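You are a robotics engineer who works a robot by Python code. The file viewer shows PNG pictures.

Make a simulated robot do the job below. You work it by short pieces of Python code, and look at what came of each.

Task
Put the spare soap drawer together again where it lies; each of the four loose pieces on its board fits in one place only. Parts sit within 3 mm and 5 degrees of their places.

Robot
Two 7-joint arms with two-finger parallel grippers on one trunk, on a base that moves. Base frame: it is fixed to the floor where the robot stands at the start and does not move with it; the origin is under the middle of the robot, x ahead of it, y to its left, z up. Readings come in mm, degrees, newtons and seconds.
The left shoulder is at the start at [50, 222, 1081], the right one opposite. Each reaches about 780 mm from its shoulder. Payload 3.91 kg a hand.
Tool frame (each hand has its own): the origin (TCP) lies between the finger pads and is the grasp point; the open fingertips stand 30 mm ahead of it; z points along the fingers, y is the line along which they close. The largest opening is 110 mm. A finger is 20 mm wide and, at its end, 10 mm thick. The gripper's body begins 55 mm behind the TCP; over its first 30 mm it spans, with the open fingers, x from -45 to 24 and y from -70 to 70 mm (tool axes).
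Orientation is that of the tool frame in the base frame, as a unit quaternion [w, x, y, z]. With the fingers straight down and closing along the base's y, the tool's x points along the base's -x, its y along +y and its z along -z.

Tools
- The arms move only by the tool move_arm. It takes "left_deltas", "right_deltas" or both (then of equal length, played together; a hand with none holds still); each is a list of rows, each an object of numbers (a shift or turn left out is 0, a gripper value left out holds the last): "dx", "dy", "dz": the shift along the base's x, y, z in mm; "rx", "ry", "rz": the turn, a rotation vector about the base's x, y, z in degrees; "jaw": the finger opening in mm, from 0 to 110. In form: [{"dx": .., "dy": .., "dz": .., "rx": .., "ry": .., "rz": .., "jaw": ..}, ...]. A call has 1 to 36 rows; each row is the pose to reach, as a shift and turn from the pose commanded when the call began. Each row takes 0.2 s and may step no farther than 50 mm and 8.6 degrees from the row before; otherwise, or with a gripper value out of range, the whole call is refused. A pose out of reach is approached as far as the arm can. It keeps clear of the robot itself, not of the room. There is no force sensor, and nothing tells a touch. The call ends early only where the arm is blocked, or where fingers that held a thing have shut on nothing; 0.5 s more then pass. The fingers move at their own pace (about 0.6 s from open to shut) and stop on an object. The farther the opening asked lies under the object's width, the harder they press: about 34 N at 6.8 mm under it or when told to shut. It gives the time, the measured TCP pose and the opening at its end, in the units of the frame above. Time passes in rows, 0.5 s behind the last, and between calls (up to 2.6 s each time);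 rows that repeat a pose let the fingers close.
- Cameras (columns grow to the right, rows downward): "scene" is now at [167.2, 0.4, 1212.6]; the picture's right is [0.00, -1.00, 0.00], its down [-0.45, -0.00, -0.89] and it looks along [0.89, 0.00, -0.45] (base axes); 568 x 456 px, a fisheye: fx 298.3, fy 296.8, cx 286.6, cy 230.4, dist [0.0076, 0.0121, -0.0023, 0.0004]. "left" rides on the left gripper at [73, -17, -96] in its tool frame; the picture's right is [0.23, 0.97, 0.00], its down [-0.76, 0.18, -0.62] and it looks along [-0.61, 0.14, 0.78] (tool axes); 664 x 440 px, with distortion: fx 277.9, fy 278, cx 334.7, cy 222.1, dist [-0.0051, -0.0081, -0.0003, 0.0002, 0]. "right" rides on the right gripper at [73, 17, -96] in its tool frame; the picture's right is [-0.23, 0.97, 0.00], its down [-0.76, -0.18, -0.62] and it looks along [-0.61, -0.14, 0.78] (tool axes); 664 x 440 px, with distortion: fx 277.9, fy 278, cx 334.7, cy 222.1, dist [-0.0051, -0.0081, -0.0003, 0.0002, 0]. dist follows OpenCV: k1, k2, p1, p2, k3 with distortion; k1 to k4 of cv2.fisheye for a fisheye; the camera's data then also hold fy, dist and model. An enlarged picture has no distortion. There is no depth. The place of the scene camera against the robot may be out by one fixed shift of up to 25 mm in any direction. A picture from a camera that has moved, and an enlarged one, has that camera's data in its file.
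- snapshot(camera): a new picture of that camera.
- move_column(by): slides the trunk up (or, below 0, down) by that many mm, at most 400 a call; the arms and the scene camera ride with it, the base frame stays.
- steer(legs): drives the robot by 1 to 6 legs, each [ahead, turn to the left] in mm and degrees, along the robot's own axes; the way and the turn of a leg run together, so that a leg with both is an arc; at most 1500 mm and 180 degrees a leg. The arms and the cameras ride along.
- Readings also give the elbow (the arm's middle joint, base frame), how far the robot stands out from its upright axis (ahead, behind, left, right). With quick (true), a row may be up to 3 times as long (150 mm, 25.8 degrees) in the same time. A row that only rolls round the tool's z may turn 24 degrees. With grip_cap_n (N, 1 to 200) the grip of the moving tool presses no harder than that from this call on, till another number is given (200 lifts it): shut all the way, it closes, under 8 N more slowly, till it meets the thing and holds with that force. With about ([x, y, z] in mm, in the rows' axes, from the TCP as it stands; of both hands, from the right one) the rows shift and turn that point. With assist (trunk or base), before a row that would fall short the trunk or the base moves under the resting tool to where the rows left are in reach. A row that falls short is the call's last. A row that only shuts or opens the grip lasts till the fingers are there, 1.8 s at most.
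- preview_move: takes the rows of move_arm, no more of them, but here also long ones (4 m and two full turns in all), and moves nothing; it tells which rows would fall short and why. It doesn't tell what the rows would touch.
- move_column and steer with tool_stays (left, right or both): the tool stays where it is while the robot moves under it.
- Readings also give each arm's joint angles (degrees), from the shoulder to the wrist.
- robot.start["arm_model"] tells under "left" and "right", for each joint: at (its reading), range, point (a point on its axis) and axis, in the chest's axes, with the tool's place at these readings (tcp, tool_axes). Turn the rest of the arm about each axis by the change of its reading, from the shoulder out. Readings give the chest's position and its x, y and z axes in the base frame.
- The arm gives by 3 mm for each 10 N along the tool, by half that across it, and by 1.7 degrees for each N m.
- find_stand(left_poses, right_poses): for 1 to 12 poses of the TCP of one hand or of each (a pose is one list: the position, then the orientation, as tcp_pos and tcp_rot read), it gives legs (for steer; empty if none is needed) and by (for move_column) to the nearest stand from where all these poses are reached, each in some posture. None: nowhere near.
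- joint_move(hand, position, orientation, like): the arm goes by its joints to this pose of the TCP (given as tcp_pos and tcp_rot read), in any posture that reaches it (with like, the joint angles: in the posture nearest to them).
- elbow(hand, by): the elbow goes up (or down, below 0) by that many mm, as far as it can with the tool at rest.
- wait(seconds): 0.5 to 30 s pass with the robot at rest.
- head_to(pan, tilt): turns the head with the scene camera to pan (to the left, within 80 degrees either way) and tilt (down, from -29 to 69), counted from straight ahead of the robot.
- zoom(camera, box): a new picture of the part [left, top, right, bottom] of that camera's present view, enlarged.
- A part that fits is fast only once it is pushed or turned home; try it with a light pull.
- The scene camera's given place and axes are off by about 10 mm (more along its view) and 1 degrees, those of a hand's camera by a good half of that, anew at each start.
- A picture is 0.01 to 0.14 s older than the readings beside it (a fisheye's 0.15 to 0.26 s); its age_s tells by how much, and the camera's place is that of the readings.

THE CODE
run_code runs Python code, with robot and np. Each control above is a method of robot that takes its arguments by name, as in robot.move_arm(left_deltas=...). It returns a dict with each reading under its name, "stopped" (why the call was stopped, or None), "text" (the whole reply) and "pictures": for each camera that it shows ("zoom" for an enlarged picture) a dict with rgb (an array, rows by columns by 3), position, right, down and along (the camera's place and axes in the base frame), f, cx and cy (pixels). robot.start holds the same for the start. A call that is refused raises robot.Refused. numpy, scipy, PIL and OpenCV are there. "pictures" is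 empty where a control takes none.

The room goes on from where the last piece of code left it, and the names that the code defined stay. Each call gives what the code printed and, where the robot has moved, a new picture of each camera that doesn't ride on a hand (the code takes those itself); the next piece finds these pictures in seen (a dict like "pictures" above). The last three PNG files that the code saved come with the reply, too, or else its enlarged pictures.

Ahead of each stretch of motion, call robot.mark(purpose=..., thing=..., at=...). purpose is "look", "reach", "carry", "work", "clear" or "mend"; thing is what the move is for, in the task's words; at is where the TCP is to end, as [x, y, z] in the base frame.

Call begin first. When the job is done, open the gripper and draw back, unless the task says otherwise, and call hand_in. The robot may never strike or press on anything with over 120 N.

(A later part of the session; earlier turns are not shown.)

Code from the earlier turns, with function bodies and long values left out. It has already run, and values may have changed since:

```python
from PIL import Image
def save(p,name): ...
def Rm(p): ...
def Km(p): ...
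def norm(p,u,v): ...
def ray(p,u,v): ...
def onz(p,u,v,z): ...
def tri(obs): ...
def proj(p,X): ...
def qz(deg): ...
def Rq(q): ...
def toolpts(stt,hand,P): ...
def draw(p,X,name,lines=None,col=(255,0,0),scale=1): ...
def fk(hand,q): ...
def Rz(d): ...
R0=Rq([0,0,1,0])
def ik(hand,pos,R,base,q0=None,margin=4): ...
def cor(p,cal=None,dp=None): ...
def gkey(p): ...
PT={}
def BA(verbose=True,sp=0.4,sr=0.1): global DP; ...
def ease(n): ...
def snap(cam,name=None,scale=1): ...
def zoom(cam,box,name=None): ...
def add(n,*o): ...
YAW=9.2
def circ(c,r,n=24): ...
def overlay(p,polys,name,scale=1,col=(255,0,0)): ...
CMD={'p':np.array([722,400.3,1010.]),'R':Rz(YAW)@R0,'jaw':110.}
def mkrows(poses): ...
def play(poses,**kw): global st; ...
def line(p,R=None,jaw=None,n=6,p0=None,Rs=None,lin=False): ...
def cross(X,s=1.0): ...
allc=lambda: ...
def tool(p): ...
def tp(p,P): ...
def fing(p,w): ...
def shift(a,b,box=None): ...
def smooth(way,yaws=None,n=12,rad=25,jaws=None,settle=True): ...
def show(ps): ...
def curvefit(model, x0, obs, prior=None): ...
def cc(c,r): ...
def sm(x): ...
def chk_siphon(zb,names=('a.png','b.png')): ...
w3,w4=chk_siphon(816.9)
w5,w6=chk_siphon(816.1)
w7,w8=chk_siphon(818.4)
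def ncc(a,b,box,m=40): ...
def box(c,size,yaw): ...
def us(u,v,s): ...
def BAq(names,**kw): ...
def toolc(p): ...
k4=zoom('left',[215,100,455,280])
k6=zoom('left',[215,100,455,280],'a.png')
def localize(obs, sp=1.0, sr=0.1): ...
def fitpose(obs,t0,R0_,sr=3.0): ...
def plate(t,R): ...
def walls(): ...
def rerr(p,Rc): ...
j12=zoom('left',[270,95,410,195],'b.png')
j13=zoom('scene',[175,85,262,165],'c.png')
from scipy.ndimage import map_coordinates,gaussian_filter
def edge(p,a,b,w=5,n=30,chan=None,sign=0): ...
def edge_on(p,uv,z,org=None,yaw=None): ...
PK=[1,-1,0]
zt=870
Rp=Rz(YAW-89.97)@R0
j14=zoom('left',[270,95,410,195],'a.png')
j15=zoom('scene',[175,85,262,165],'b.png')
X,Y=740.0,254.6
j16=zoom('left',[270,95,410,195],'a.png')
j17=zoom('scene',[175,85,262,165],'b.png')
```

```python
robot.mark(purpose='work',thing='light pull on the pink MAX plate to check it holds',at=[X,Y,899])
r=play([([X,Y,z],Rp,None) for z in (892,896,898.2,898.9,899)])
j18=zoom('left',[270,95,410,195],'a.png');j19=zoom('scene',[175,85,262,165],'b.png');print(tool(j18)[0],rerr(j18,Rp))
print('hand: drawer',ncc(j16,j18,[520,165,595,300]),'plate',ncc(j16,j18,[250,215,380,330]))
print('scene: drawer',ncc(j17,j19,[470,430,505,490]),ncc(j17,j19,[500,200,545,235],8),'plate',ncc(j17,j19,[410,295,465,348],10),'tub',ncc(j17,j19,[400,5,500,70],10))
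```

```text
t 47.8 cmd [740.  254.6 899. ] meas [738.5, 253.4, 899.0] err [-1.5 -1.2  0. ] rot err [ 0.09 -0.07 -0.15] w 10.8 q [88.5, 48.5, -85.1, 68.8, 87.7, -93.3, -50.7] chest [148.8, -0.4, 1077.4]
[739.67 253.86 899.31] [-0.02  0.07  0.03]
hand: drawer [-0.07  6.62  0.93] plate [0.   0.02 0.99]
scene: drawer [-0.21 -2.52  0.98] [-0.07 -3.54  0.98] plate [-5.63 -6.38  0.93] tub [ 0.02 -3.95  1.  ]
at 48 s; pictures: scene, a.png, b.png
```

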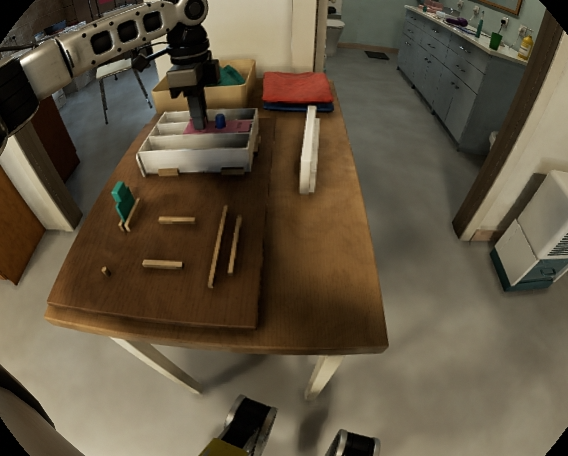

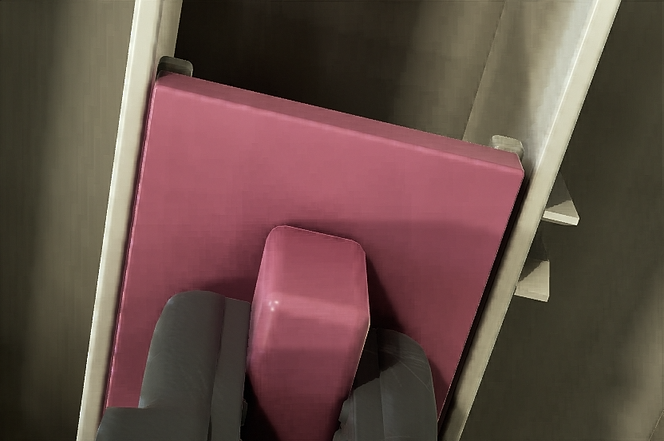

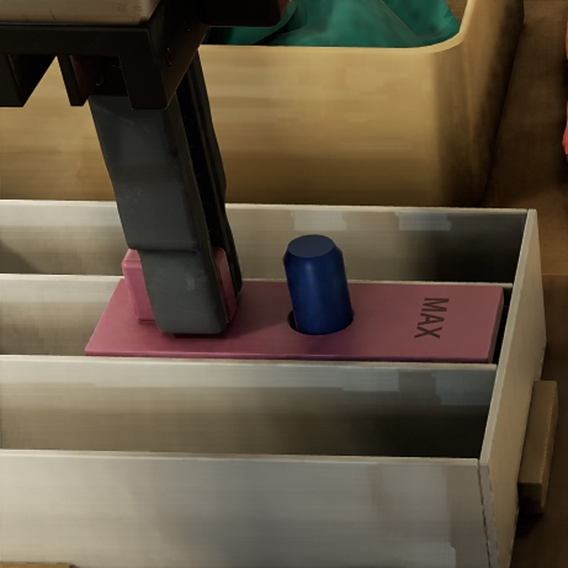

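```python
print('siphon test: tub',ncc(w6,w8,[450,10,500,140],10),'drawer rear',ncc(w6,w8,[465,272,510,300],10))
X,Y=740.2,254.1
robot.mark(purpose='mend',thing='lift the pink MAX plate clear and press it home again',at=[X,Y,896])
r=play([([X,Y,z],Rp,None) for z in (903,914,926,932,931,923,913,907,905.2,905)])
def plate_state(zt=None):
    a=zoom('left',[270,95,410,195]);b=zoom('scene',[175,85,262,165]);print(tool(a)[0],rerr(a,CMD['R']))
    c=zoom('left',[285,98,325,128]);d=zoom('left',[362,115,402,145])
    save(a,'a.png');save(b,'b.png');Image.fromarray(np.hstack([c['rgb'],d['rgb']])).save('c.png');return a,b
j20,j21=plate_state()
```

```text
siphon test: tub [-0.56 -1.33  1.  ] drawer rear [-0.49 -2.1   0.97]
t 50.1 cmd [740.2 254.1 905. ] meas [740.8, 255.4, 905.6] err [0.6 1.3 0.6] rot err [ 0.    0.   -0.15] w 10.8 q [88.6, 48.4, -84.7, 68.6, 87.6, -93.7, -50.8] chest [148.0, 0.7, 1080.4]
[740.33 254.24 906.11] [ 0.13  0.09 -0.1 ]
at 50 s; pictures: scene, a.png, b.png, c.png
```

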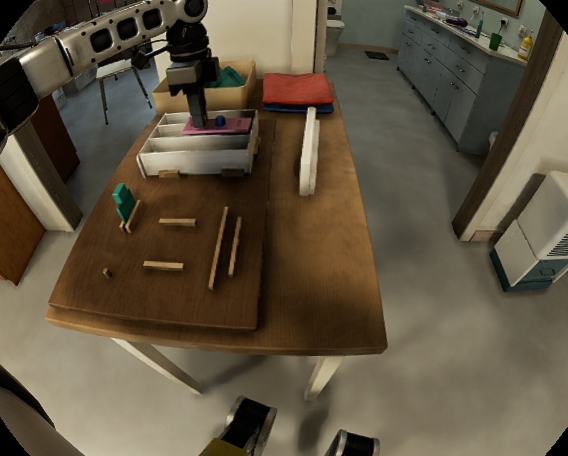

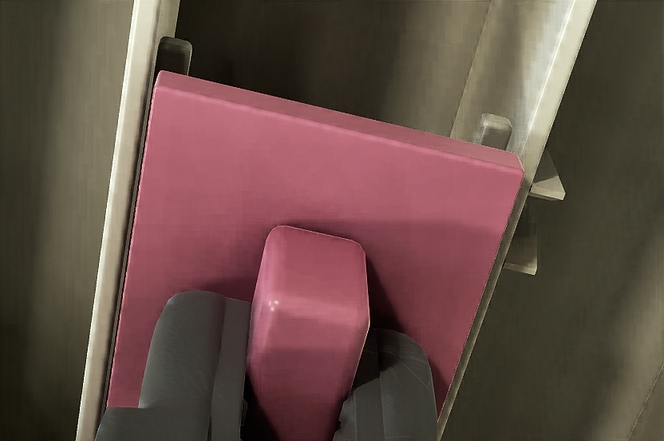

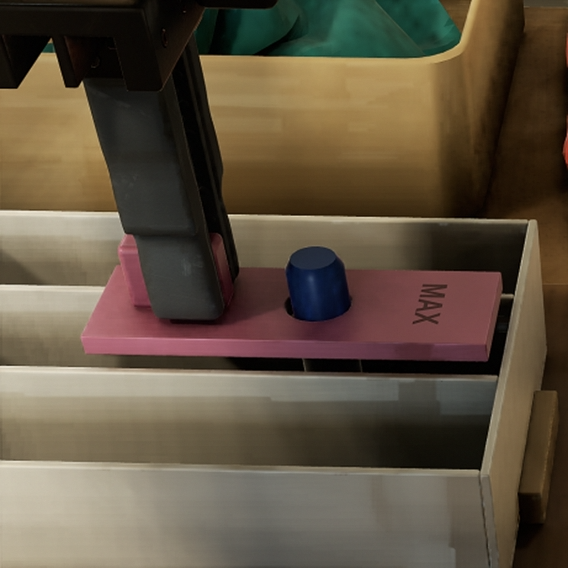

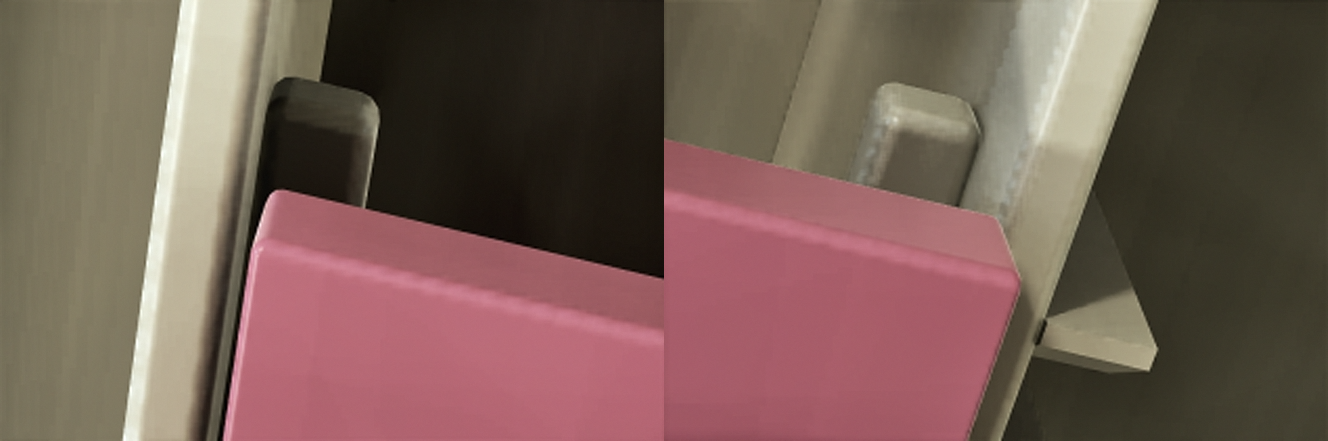

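```python
X,Y=740.3,253.5
robot.mark(purpose='work',thing='press the pink MAX plate home',at=[X,Y,884])
r=play([([X,Y,z],Rp,None) for z in (904,901.5,898.5,896.3,896)])
j22,j23=plate_state()
```

```text
t 51.2 cmd [740.3 253.5 896. ] meas [739.6, 253.3, 896.7] err [-0.7 -0.2  0.7] rot err [ 0.17 -0.15 -0.15] w 10.8 q [87.7, 48.2, -84.8, 68.6, 87.2, -92.7, -50.7] chest [147.7, 0.7, 1080.5]
[740.22 253.09 896.06] [ 0.03 -0.01  0.06]
at 51 s; pictures: scene, a.png, b.png, c.png
```

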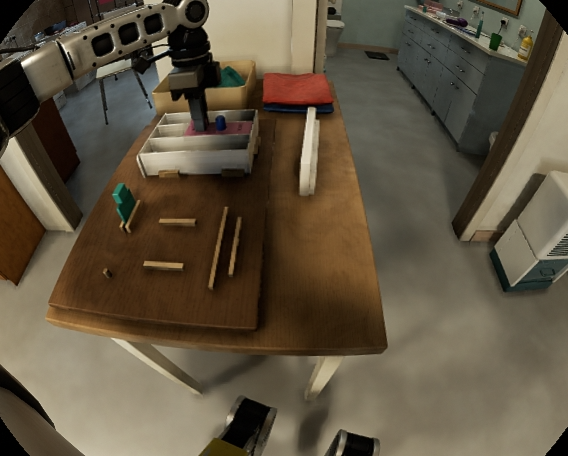

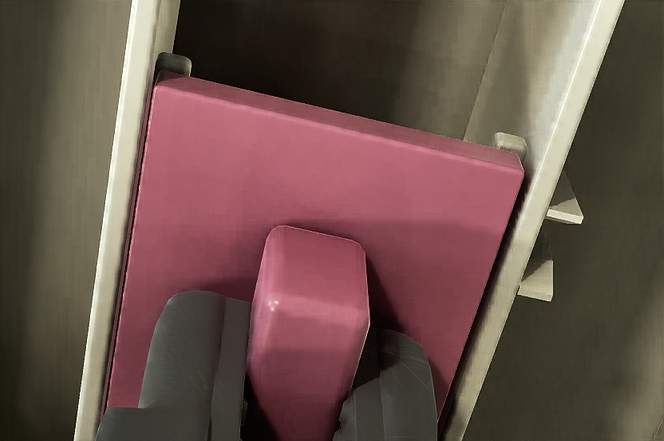

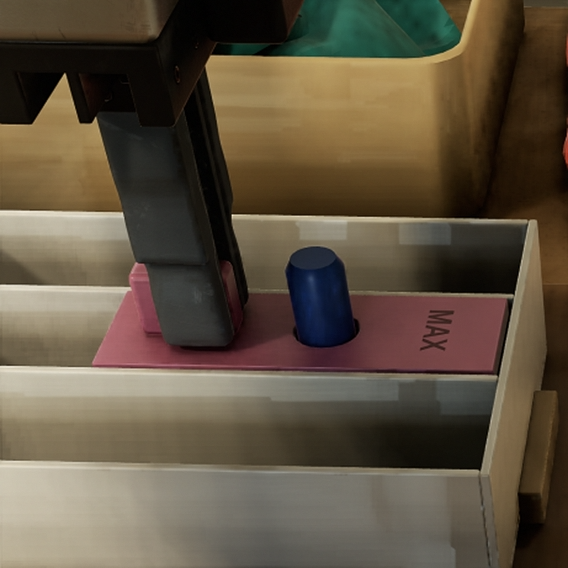

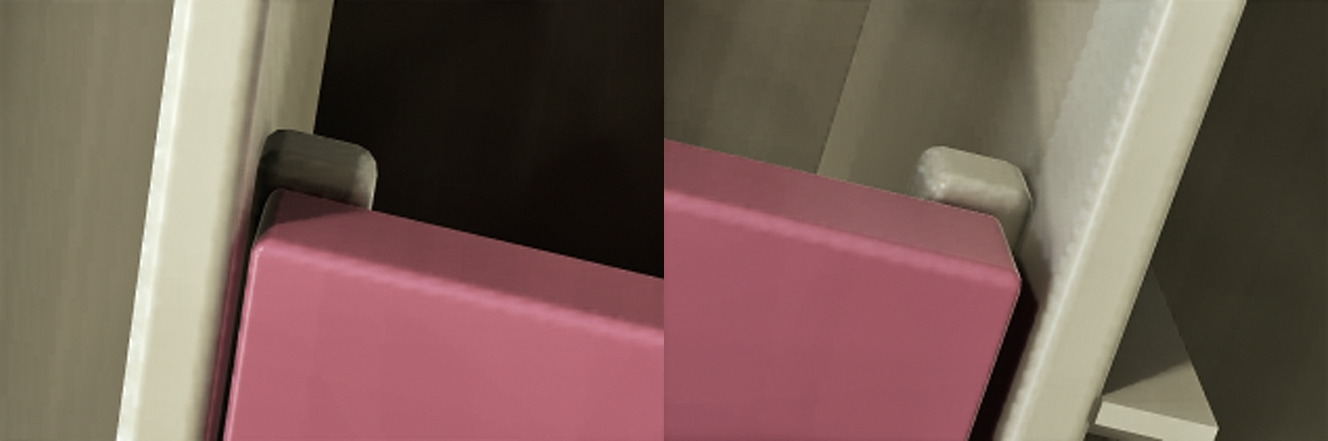

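```python
r=play([([X,Y,z],Rp,None) for z in (893.5,890,887,885,884,883.8)])
j24,j25=plate_state()
def rel(a,b,c,d):
    print('hand: ribs',ncc(a,c,[520,165,595,300]),'plate',ncc(a,c,[250,215,380,330]))
    print('scene: drawer',ncc(b,d,[470,440,505,500],14),ncc(b,d,[500,208,545,245],14),'plate',ncc(b,d,[410,303,465,356],14),'tub',ncc(b,d,[400,15,500,80],14),'cleat',ncc(b,d,[535,380,565,430],14))
rel(j22,j23,j24,j25)
```

```text
t 52.5 cmd [740.3 253.5 883.8] meas [739.6, 253.1, 896.5] err [-0.7 -0.4 12.7] rot err [ 0.09 -0.07 -0.06] w 10.8 q [87.3, 48.1, -84.5, 68.3, 87.0, -92.5, -50.9] chest [148.3, -0.4, 1081.0]
[740.47 253.23 897.14] [ 0.03 -0.25  0.03]
hand: ribs [-3.05 -5.44  0.97] plate [ 0.   -0.02  1.  ]
scene: drawer [0.83 1.81 0.99] [0.7  3.4  0.98] plate [2.29 4.78 0.97] tub [1.04 4.14 1.  ] cleat [0.6  2.23 0.98]
at 53 s; pictures: scene, a.png, b.png, c.png
```

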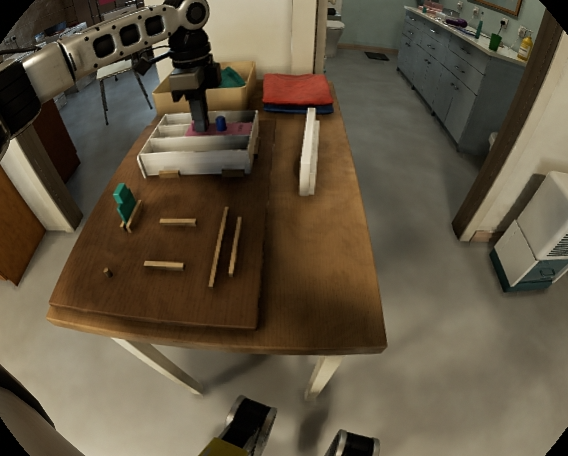

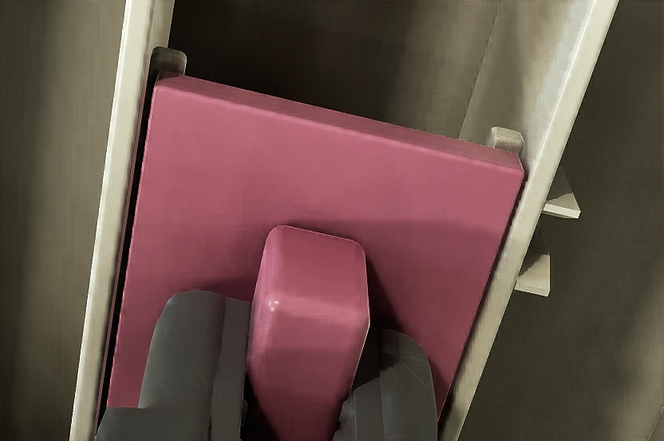

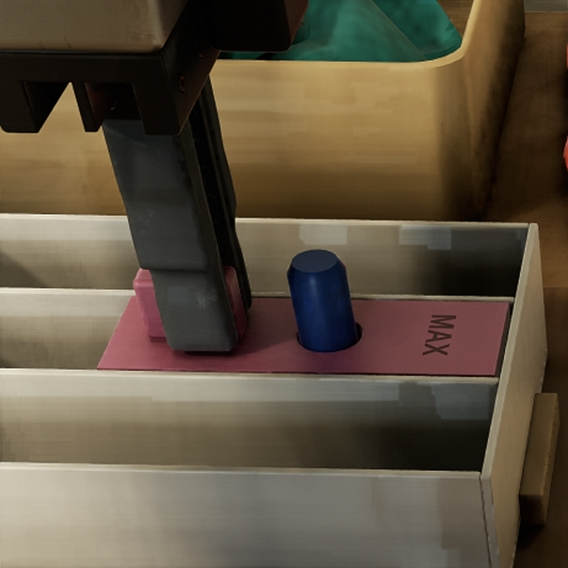

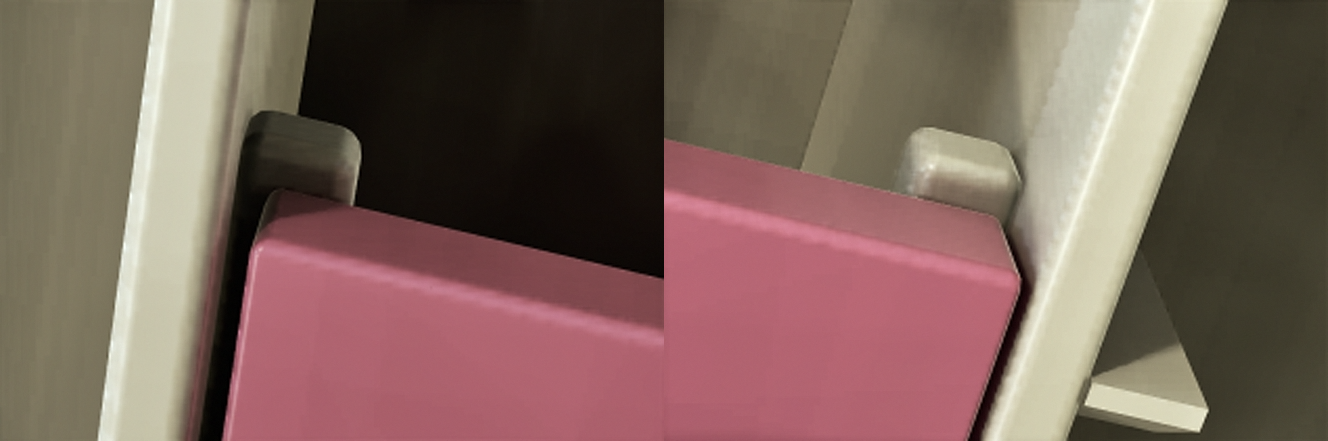

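```python
print('vs first press',ncc(j16,j24,[520,165,595,300]),ncc(j16,j24,[120,30,200,70]))
robot.mark(purpose='work',thing='light pull on the pink MAX plate to check it holds',at=[X,Y,900])
X,Y=740.4,253.2
r=play([([X,Y,z],Rp,None) for z in (888,893,895,895.3)])
j26,j27=plate_state();rel(j24,j25,j26,j27)
r=play([([X,Y,z],Rp,None) for z in (895.6,896.2,897.3,898.7,899.8,900)],grip_cap_n=2)
j28,j29=plate_state();rel(j26,j27,j28,j29)
```

```text
vs first press [0.08 0.03 1.  ] [ 0.08 -0.24  1.  ]
t 53.4 cmd [740.4 253.2 895.3] meas [741.5, 252.7, 895.8] err [ 1.1 -0.5  0.5] rot err [ 0.09 -0.07 -0.06] w 10.8 q [87.4, 48.1, -84.4, 68.4, 87.0, -92.8, -50.8] chest [148.8, -0.0, 1081.0]
[740.46 252.92 896.06] [ 0.04 -0.05 -0.12]
hand: ribs [-2.85 -3.1   0.98] plate [-0.04 -0.01  1.  ]
scene: drawer [-0.82 -2.26  0.99] [-0.69 -3.39  0.97] plate [ 0.17 -3.8   0.97] tub [-0.82 -3.72  0.99] cleat [-0.62 -2.31  0.97]
t 54.8 cmd [740.4 253.2 900. ] meas [740.8, 251.9, 899.5] err [ 0.4 -1.3 -0.5] rot err [ 0.17 -0.15 -0.15] w 11.5 q [87.7, 48.1, -84.2, 68.7, 86.9, -93.2, -50.6] chest [149.2, 0.3, 1081.2]
[741.09 251.06 899.43] [ 0.1  -0.19 -0.12]
hand: ribs [  0.24 -12.67   0.92] plate [ 0.01 -0.    0.99]
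scene: drawer [0.21 0.26 0.99] [ 0.28 -0.2   0.98] plate [ 0.8  -5.07  0.99] tub [-0.24 -0.44  0.99] cleat [0.18 0.07 0.99]
at 55 s; pictures: scene, a.png, b.png, c.png
```

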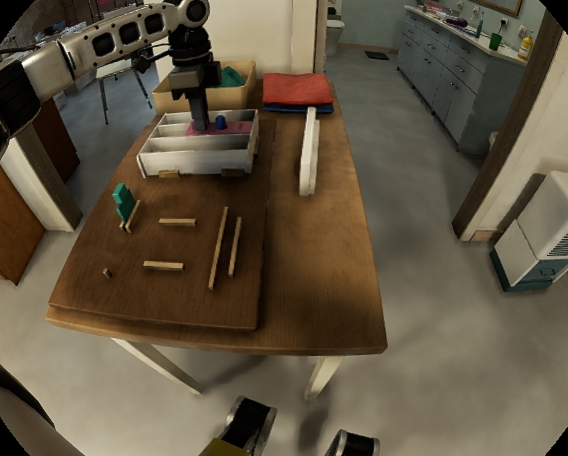

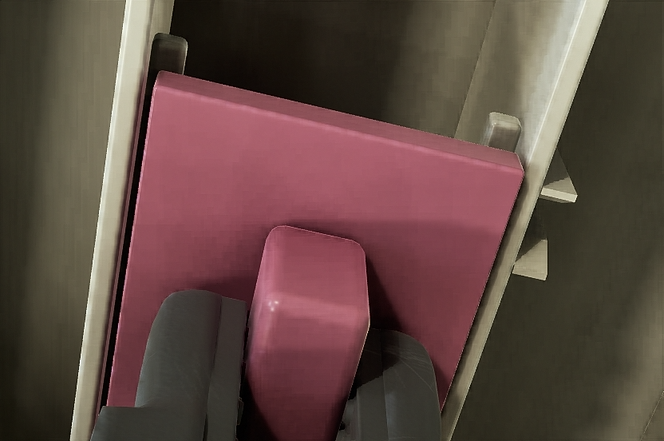

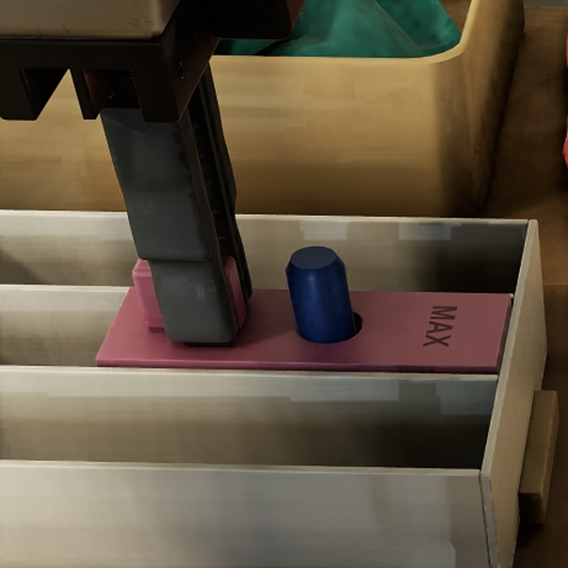

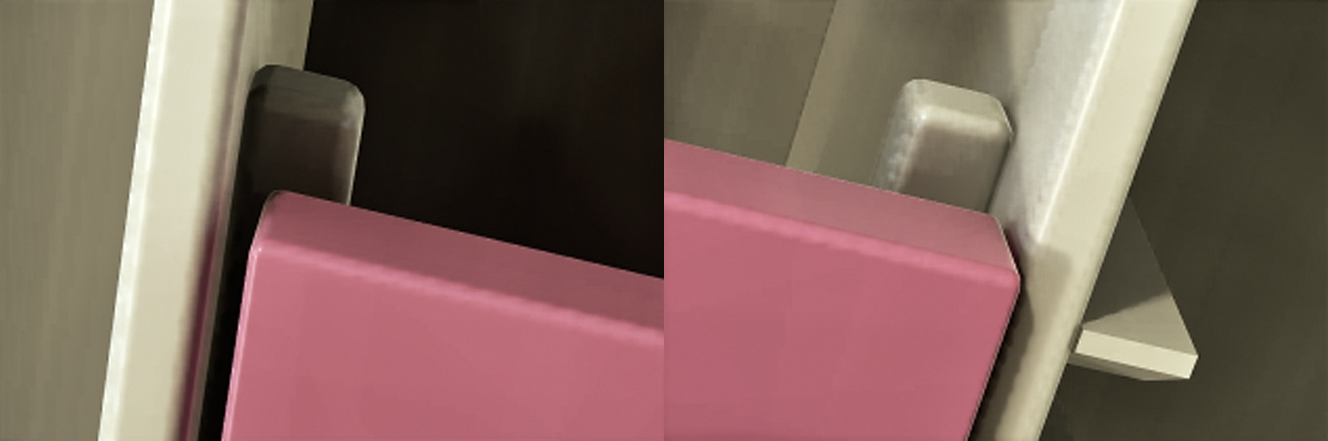

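```python
def relmotion(a,b):
    out=[ncc(a,b,bx,25) for bx in ([545,170,590,225],[515,250,560,300],[488,122,530,146],[148,40,195,68])]
    return np.array(out)[:,:2].ravel()
for n,p in [('j14 touch',j14),('j16 press',j16),('j18 pull',j18),('j22 touch',j22),('j26 unload',j26),('j28 pull',j28)]:
    e1=edge(p,(124,5),(75,435),w=14,sign=-1);e0=edge(j24,(124,5),(75,435),w=14,sign=-1)
    e3=edge(p,(615,5),(462,435),w=14,sign=1);e2=edge(j24,(615,5),(462,435),w=14,sign=1)
    print(n,relmotion(j24,p),'near wall',np.median((e1-e0)[:8,0]).round(2),np.median((e1-e0)[-8:,0]).round(2),'far',np.median((e3-e2)[:8,0]).round(2),np.median((e3-e2)[-8:,0]).round(2))
print('siphon w3/w5',ncc(w3,w5,[540,360,630,425]),ncc(w3,w5,[2,260,60,330]),'w5/w7',ncc(w5,w7,[540,360,630,425]),ncc(w5,w7,[2,260,60,330]))
Image.fromarray(np.vstack([np.hstack([j24['rgb'],j26['rgb']]),np.hstack([j14['rgb'],j22['rgb']])])).save('a.png')
Image.fromarray(np.vstack([p['rgb'][270:400,60:540] for p in (j23,j25,j27,j29)])).resize((1200,1300),Image.BICUBIC).save('b.png')
```

```text
j14 touch [ 1.   -2.12  0.99 -1.96  1.33 -2.07  1.32 -2.65] near wall 0.5 0.5 far 0.24 0.24
j16 press [-0.14  0.01 -0.03 -0.01 -0.19  0.07 -0.09  0.28] near wall -0.25 0.25 far -0.24 0.0
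j18 pull [-0.8   7.05 -0.36  5.52  0.16  8.02  6.46  9.39] near wall 8.69 7.2 far 2.0 1.65
j22 touch [3.13 5.62 3.06 5.13 3.7  5.66 4.84 5.63] near wall 5.71 4.72 far 4.95 4.0
j26 unload [-2.83 -3.25 -2.72 -2.95 -2.71 -3.12 -3.22 -3.69] near wall -4.22 -3.23 far -4.0 -3.06
j28 pull [ -3.02 -15.9   -2.45 -16.08  -2.5  -14.61   1.14 -13.39] near wall 0.0 0.62 far -8.36 -6.36
siphon w3/w5 [-0.25  0.04  1.  ] [ 0.14 -0.09  1.  ] w5/w7 [ 1.88 -0.12  0.98] [ 0.02 -0.09  0.99]
at 55 s; pictures: a.png, b.png
```

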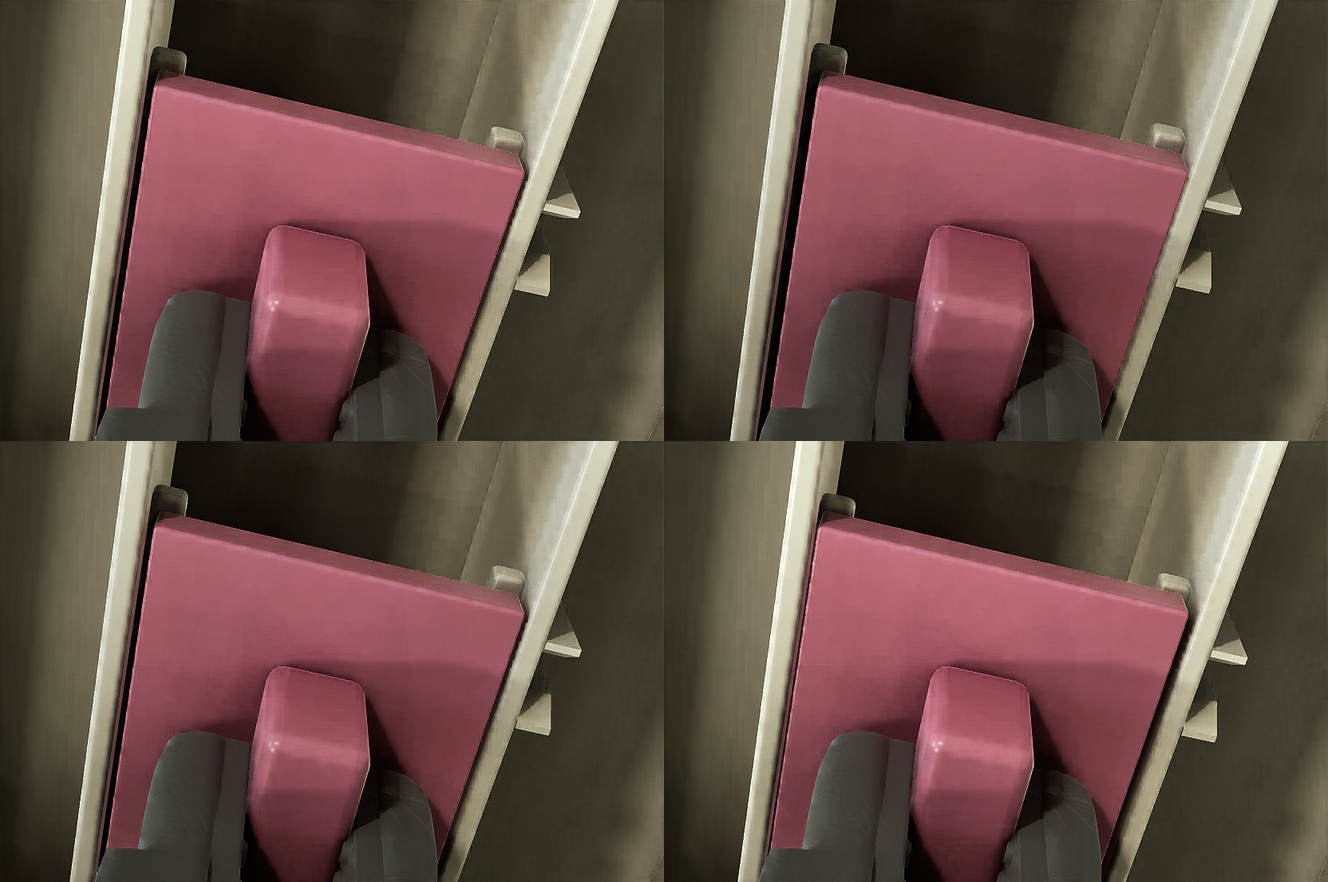

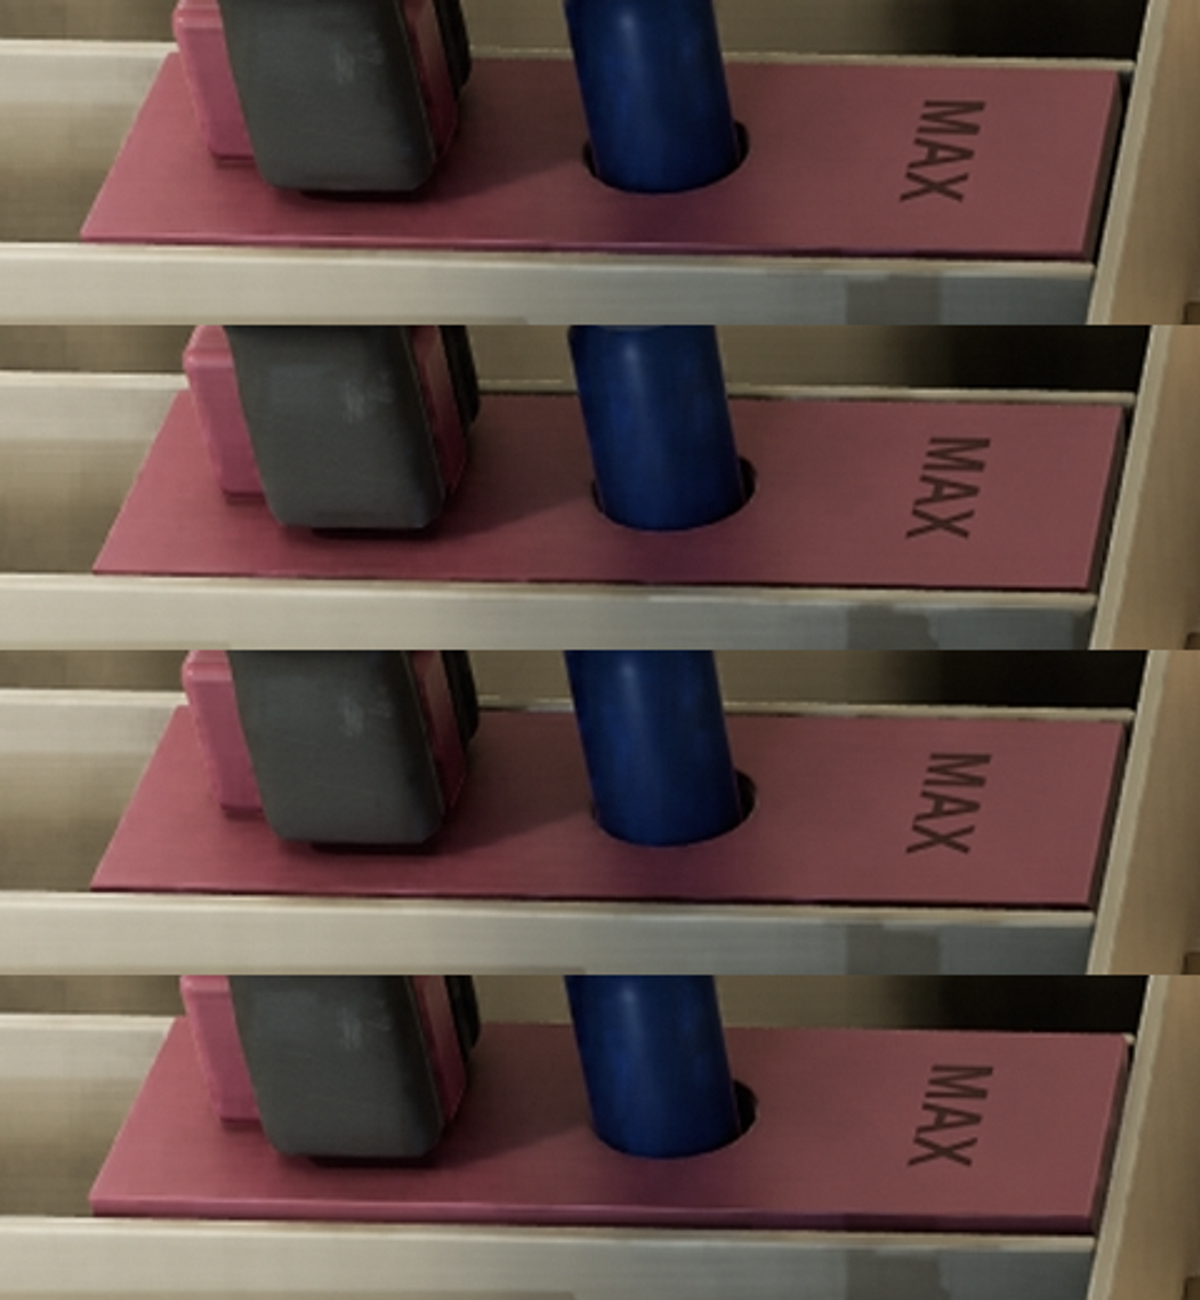

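```python
X,Y=740.3,254.0
robot.mark(purpose='mend',thing='lift the pink MAX plate clear and press it home again',at=[X,Y,896])
r=play([([X,Y,z],Rp,0) for z in (902,906,915,926,932,931,923,913,907,905.2,905)],grip_cap_n=200)
j30,j31=plate_state();print(relmotion(j20,j30),ncc(j20,j30,[250,215,380,330]))
```

```text
t 57.3 cmd [740.3 254.  905. ] meas [740.7, 254.4, 906.3] err [0.4 0.4 1.3] rot err [ 0.17 -0.15 -0.15] w 10.5 q [87.9, 48.2, -84.0, 68.4, 86.8, -93.5, -51.0] chest [148.1, 0.4, 1084.9]
[742.06 254.03 905.27] [ 0.14 -0.16 -0.09]
[-9.13 -3.11 -9.12 -2.96 -9.23 -3.3  -9.76 -1.59] [-0.04  0.01  1.  ]
at 57 s; pictures: scene, a.png, b.png, c.png
```

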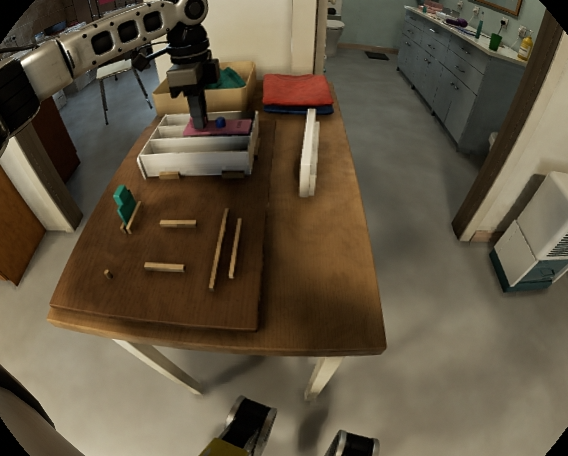

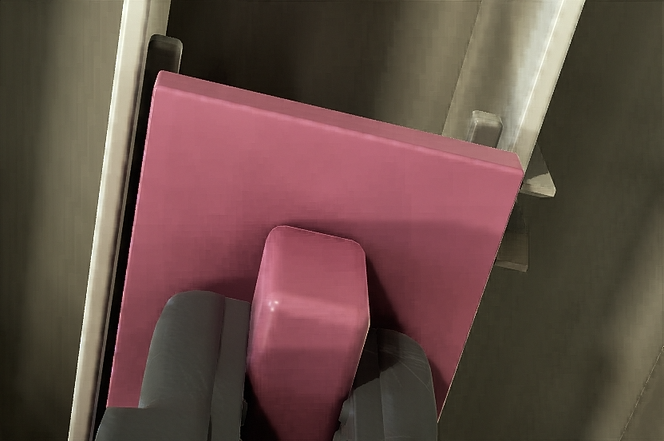

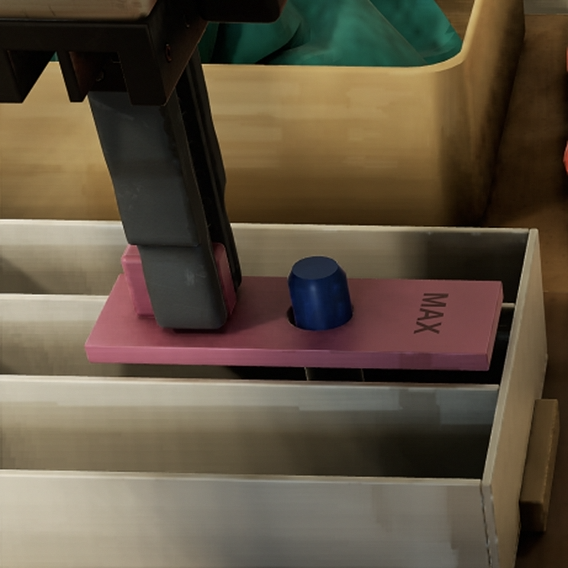

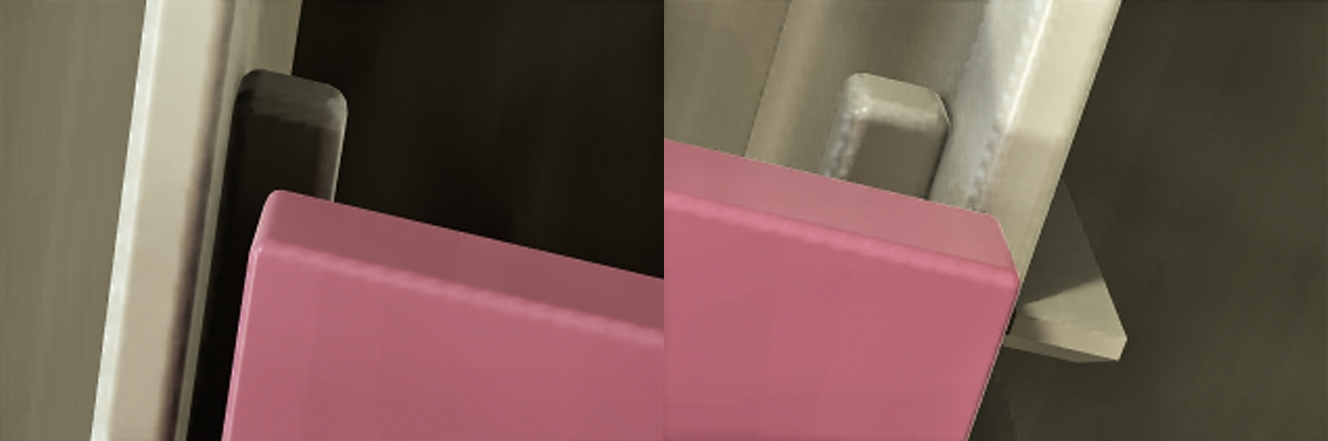

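```python
X,Y=739.6,253.3
robot.mark(purpose='work',thing='press the pink MAX plate home',at=[X,Y,890])
r=play([([X,Y,z],Rp,None) for z in (904.3,902,899,896.5,894,892,890.5,890.2)])
j32,j33=plate_state();print(relmotion(j24,j32),ncc(j24,j32,[250,215,380,330]))
```

```text
t 59.0 cmd [739.6 253.3 890.2] meas [741.1, 252.6, 897.5] err [ 1.5 -0.7  7.3] rot err [ 0.01 -0.16 -0.15] w 10.5 q [86.7, 48.2, -83.8, 68.8, 86.5, -92.5, -50.7] chest [147.3, 0.6, 1084.7]
[740.17 253.57 897.22] [-0.03 -0.29 -0.13]
[ 6.51 -4.13  6.27 -3.79  6.17 -3.95  5.57 -3.97] [-0.02  0.02  1.  ]
at 59 s; pictures: scene, a.png, b.png, c.png
```

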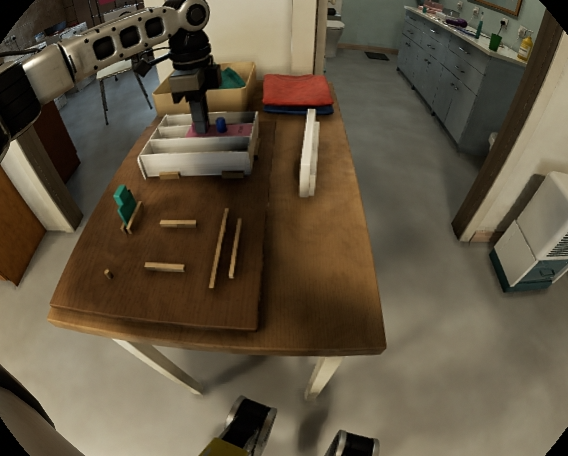

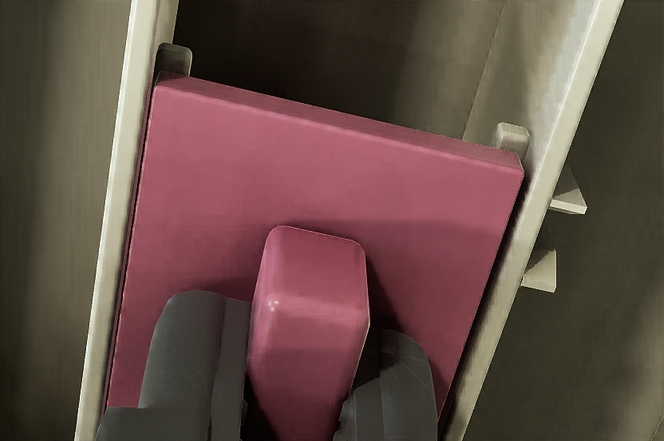

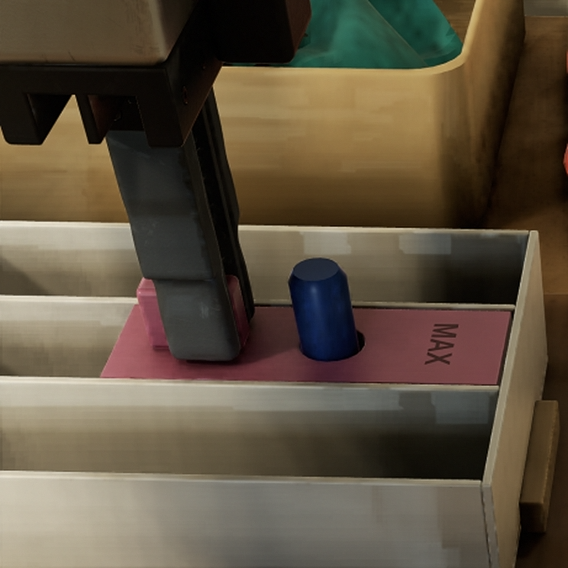

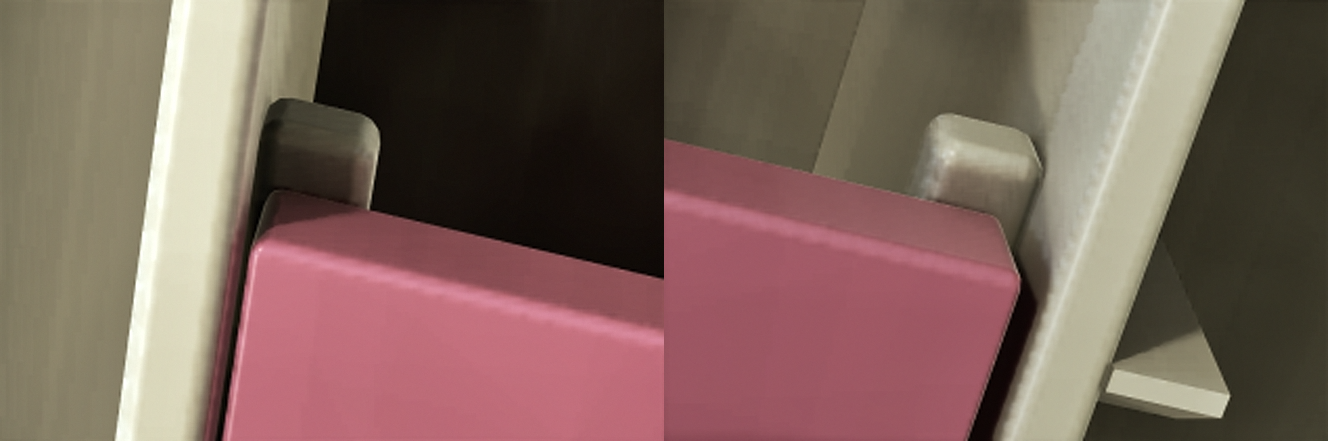

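```python
robot.mark(purpose='work',thing='press the pink MAX plate home',at=[X,Y,884])
r=play([([X,Y,z],Rp,None) for z in (888.5,886.5,885,884.2,884)])
j34,j35=plate_state();print(relmotion(j24,j34),ncc(j24,j34,[250,215,380,330]))
```

```text
t 60.2 cmd [739.6 253.3 884. ] meas [741.0, 252.5, 897.4] err [ 1.4 -0.8 13.4] rot err [-0.06 -0.25 -0.15] w 10.5 q [86.5, 48.1, -83.7, 68.5, 86.4, -92.4, -50.8] chest [146.1, -0.1, 1083.9]
[740.2  253.46 897.07] [-0.05 -0.34 -0.09]
[ 7.25 -4.76  7.06 -4.25  6.81 -4.63  6.04 -4.48] [-0.    0.02  1.  ]
at 60 s; pictures: scene, a.png, b.png, c.png
```

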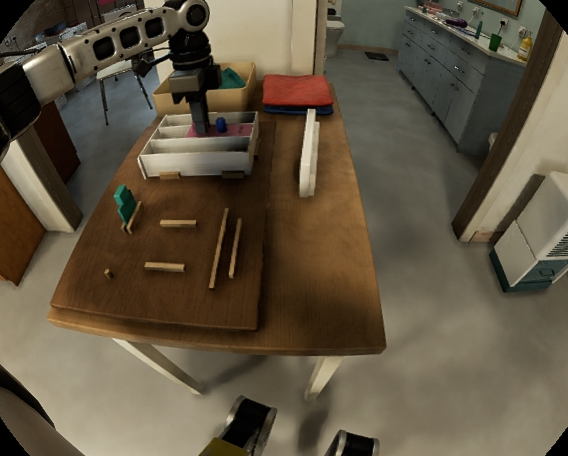

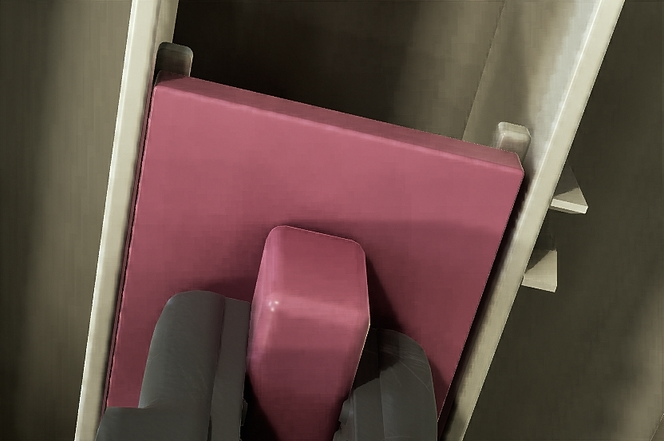

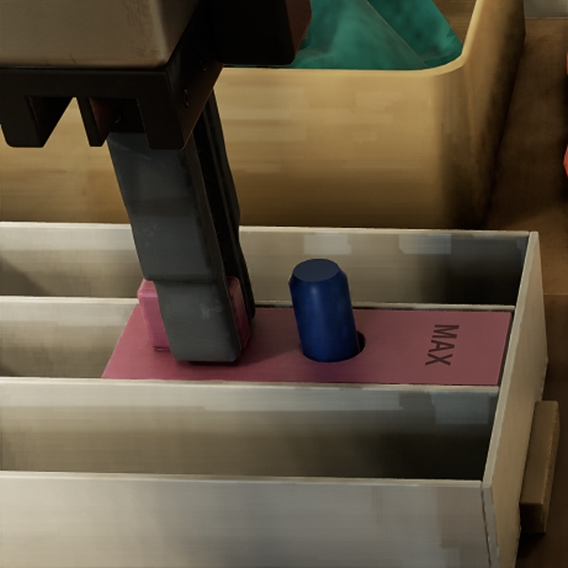

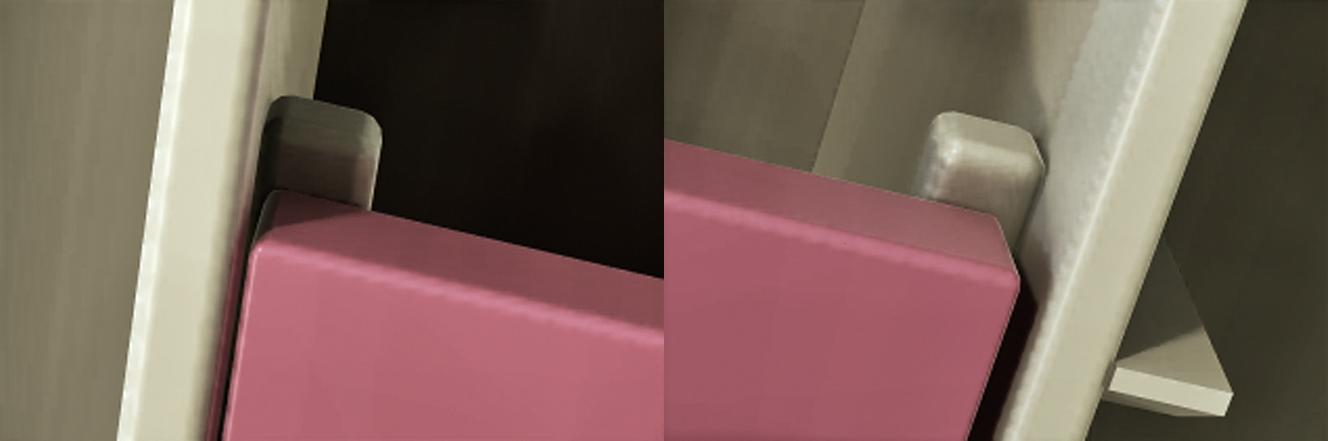

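```python
robot.mark(purpose='work',thing='light pull on the pink MAX plate to check it holds',at=[X,Y,899])
r=play([([X,Y,z],Rp,None) for z in (886.5,889,891,892.6,893.7,894.3)])
j36,j37=plate_state();print(relmotion(j34,j36),ncc(j24,j36,[250,215,380,330]))
r=play([([X,Y,z],Rp,None) for z in (894.8,895.3,895.8,896.4,897.1,897.9,898.6,898.9)],grip_cap_n=2)
j38,j39=plate_state();print(relmotion(j34,j38),ncc(j24,j38,[250,215,380,330]))
Image.fromarray(np.vstack([p['rgb'][270:400,60:540] for p in (j35,j37,j39)])).resize((1200,975),Image.BICUBIC).save('b.png')
```

```text
t 61.4 cmd [739.6 253.3 894.3] meas [741.2, 252.5, 897.5] err [ 1.6 -0.8  3.2] rot err [ 0.01 -0.16 -0.15] w 10.5 q [86.6, 48.2, -83.6, 68.8, 86.4, -92.7, -50.7] chest [148.1, 0.5, 1083.8]
[740.34 253.42 897.22] [-0.04 -0.21 -0.13]
[-0.69 -0.39 -0.68 -0.25 -0.41 -0.27 -0.44 -0.82] [-0.02  0.03  0.99]
t 63.1 cmd [739.6 253.3 898.9] meas [739.3, 252.2, 897.0] err [-0.3 -1.1 -1.9] rot err [ 0.01 -0.16 -0.15] w 11.7 q [86.6, 48.5, -83.4, 69.4, 86.3, -92.8, -50.5] chest [148.5, 0.7, 1083.9]
[740.15 252.86 897.02] [ 0.04 -0.22 -0.12]
[-1.03  3.11 -0.81  2.5  -0.79  3.27  2.1   4.81] [-0.16  0.04  0.99]
at 63 s; pictures: scene, a.png, c.png, b.png
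```

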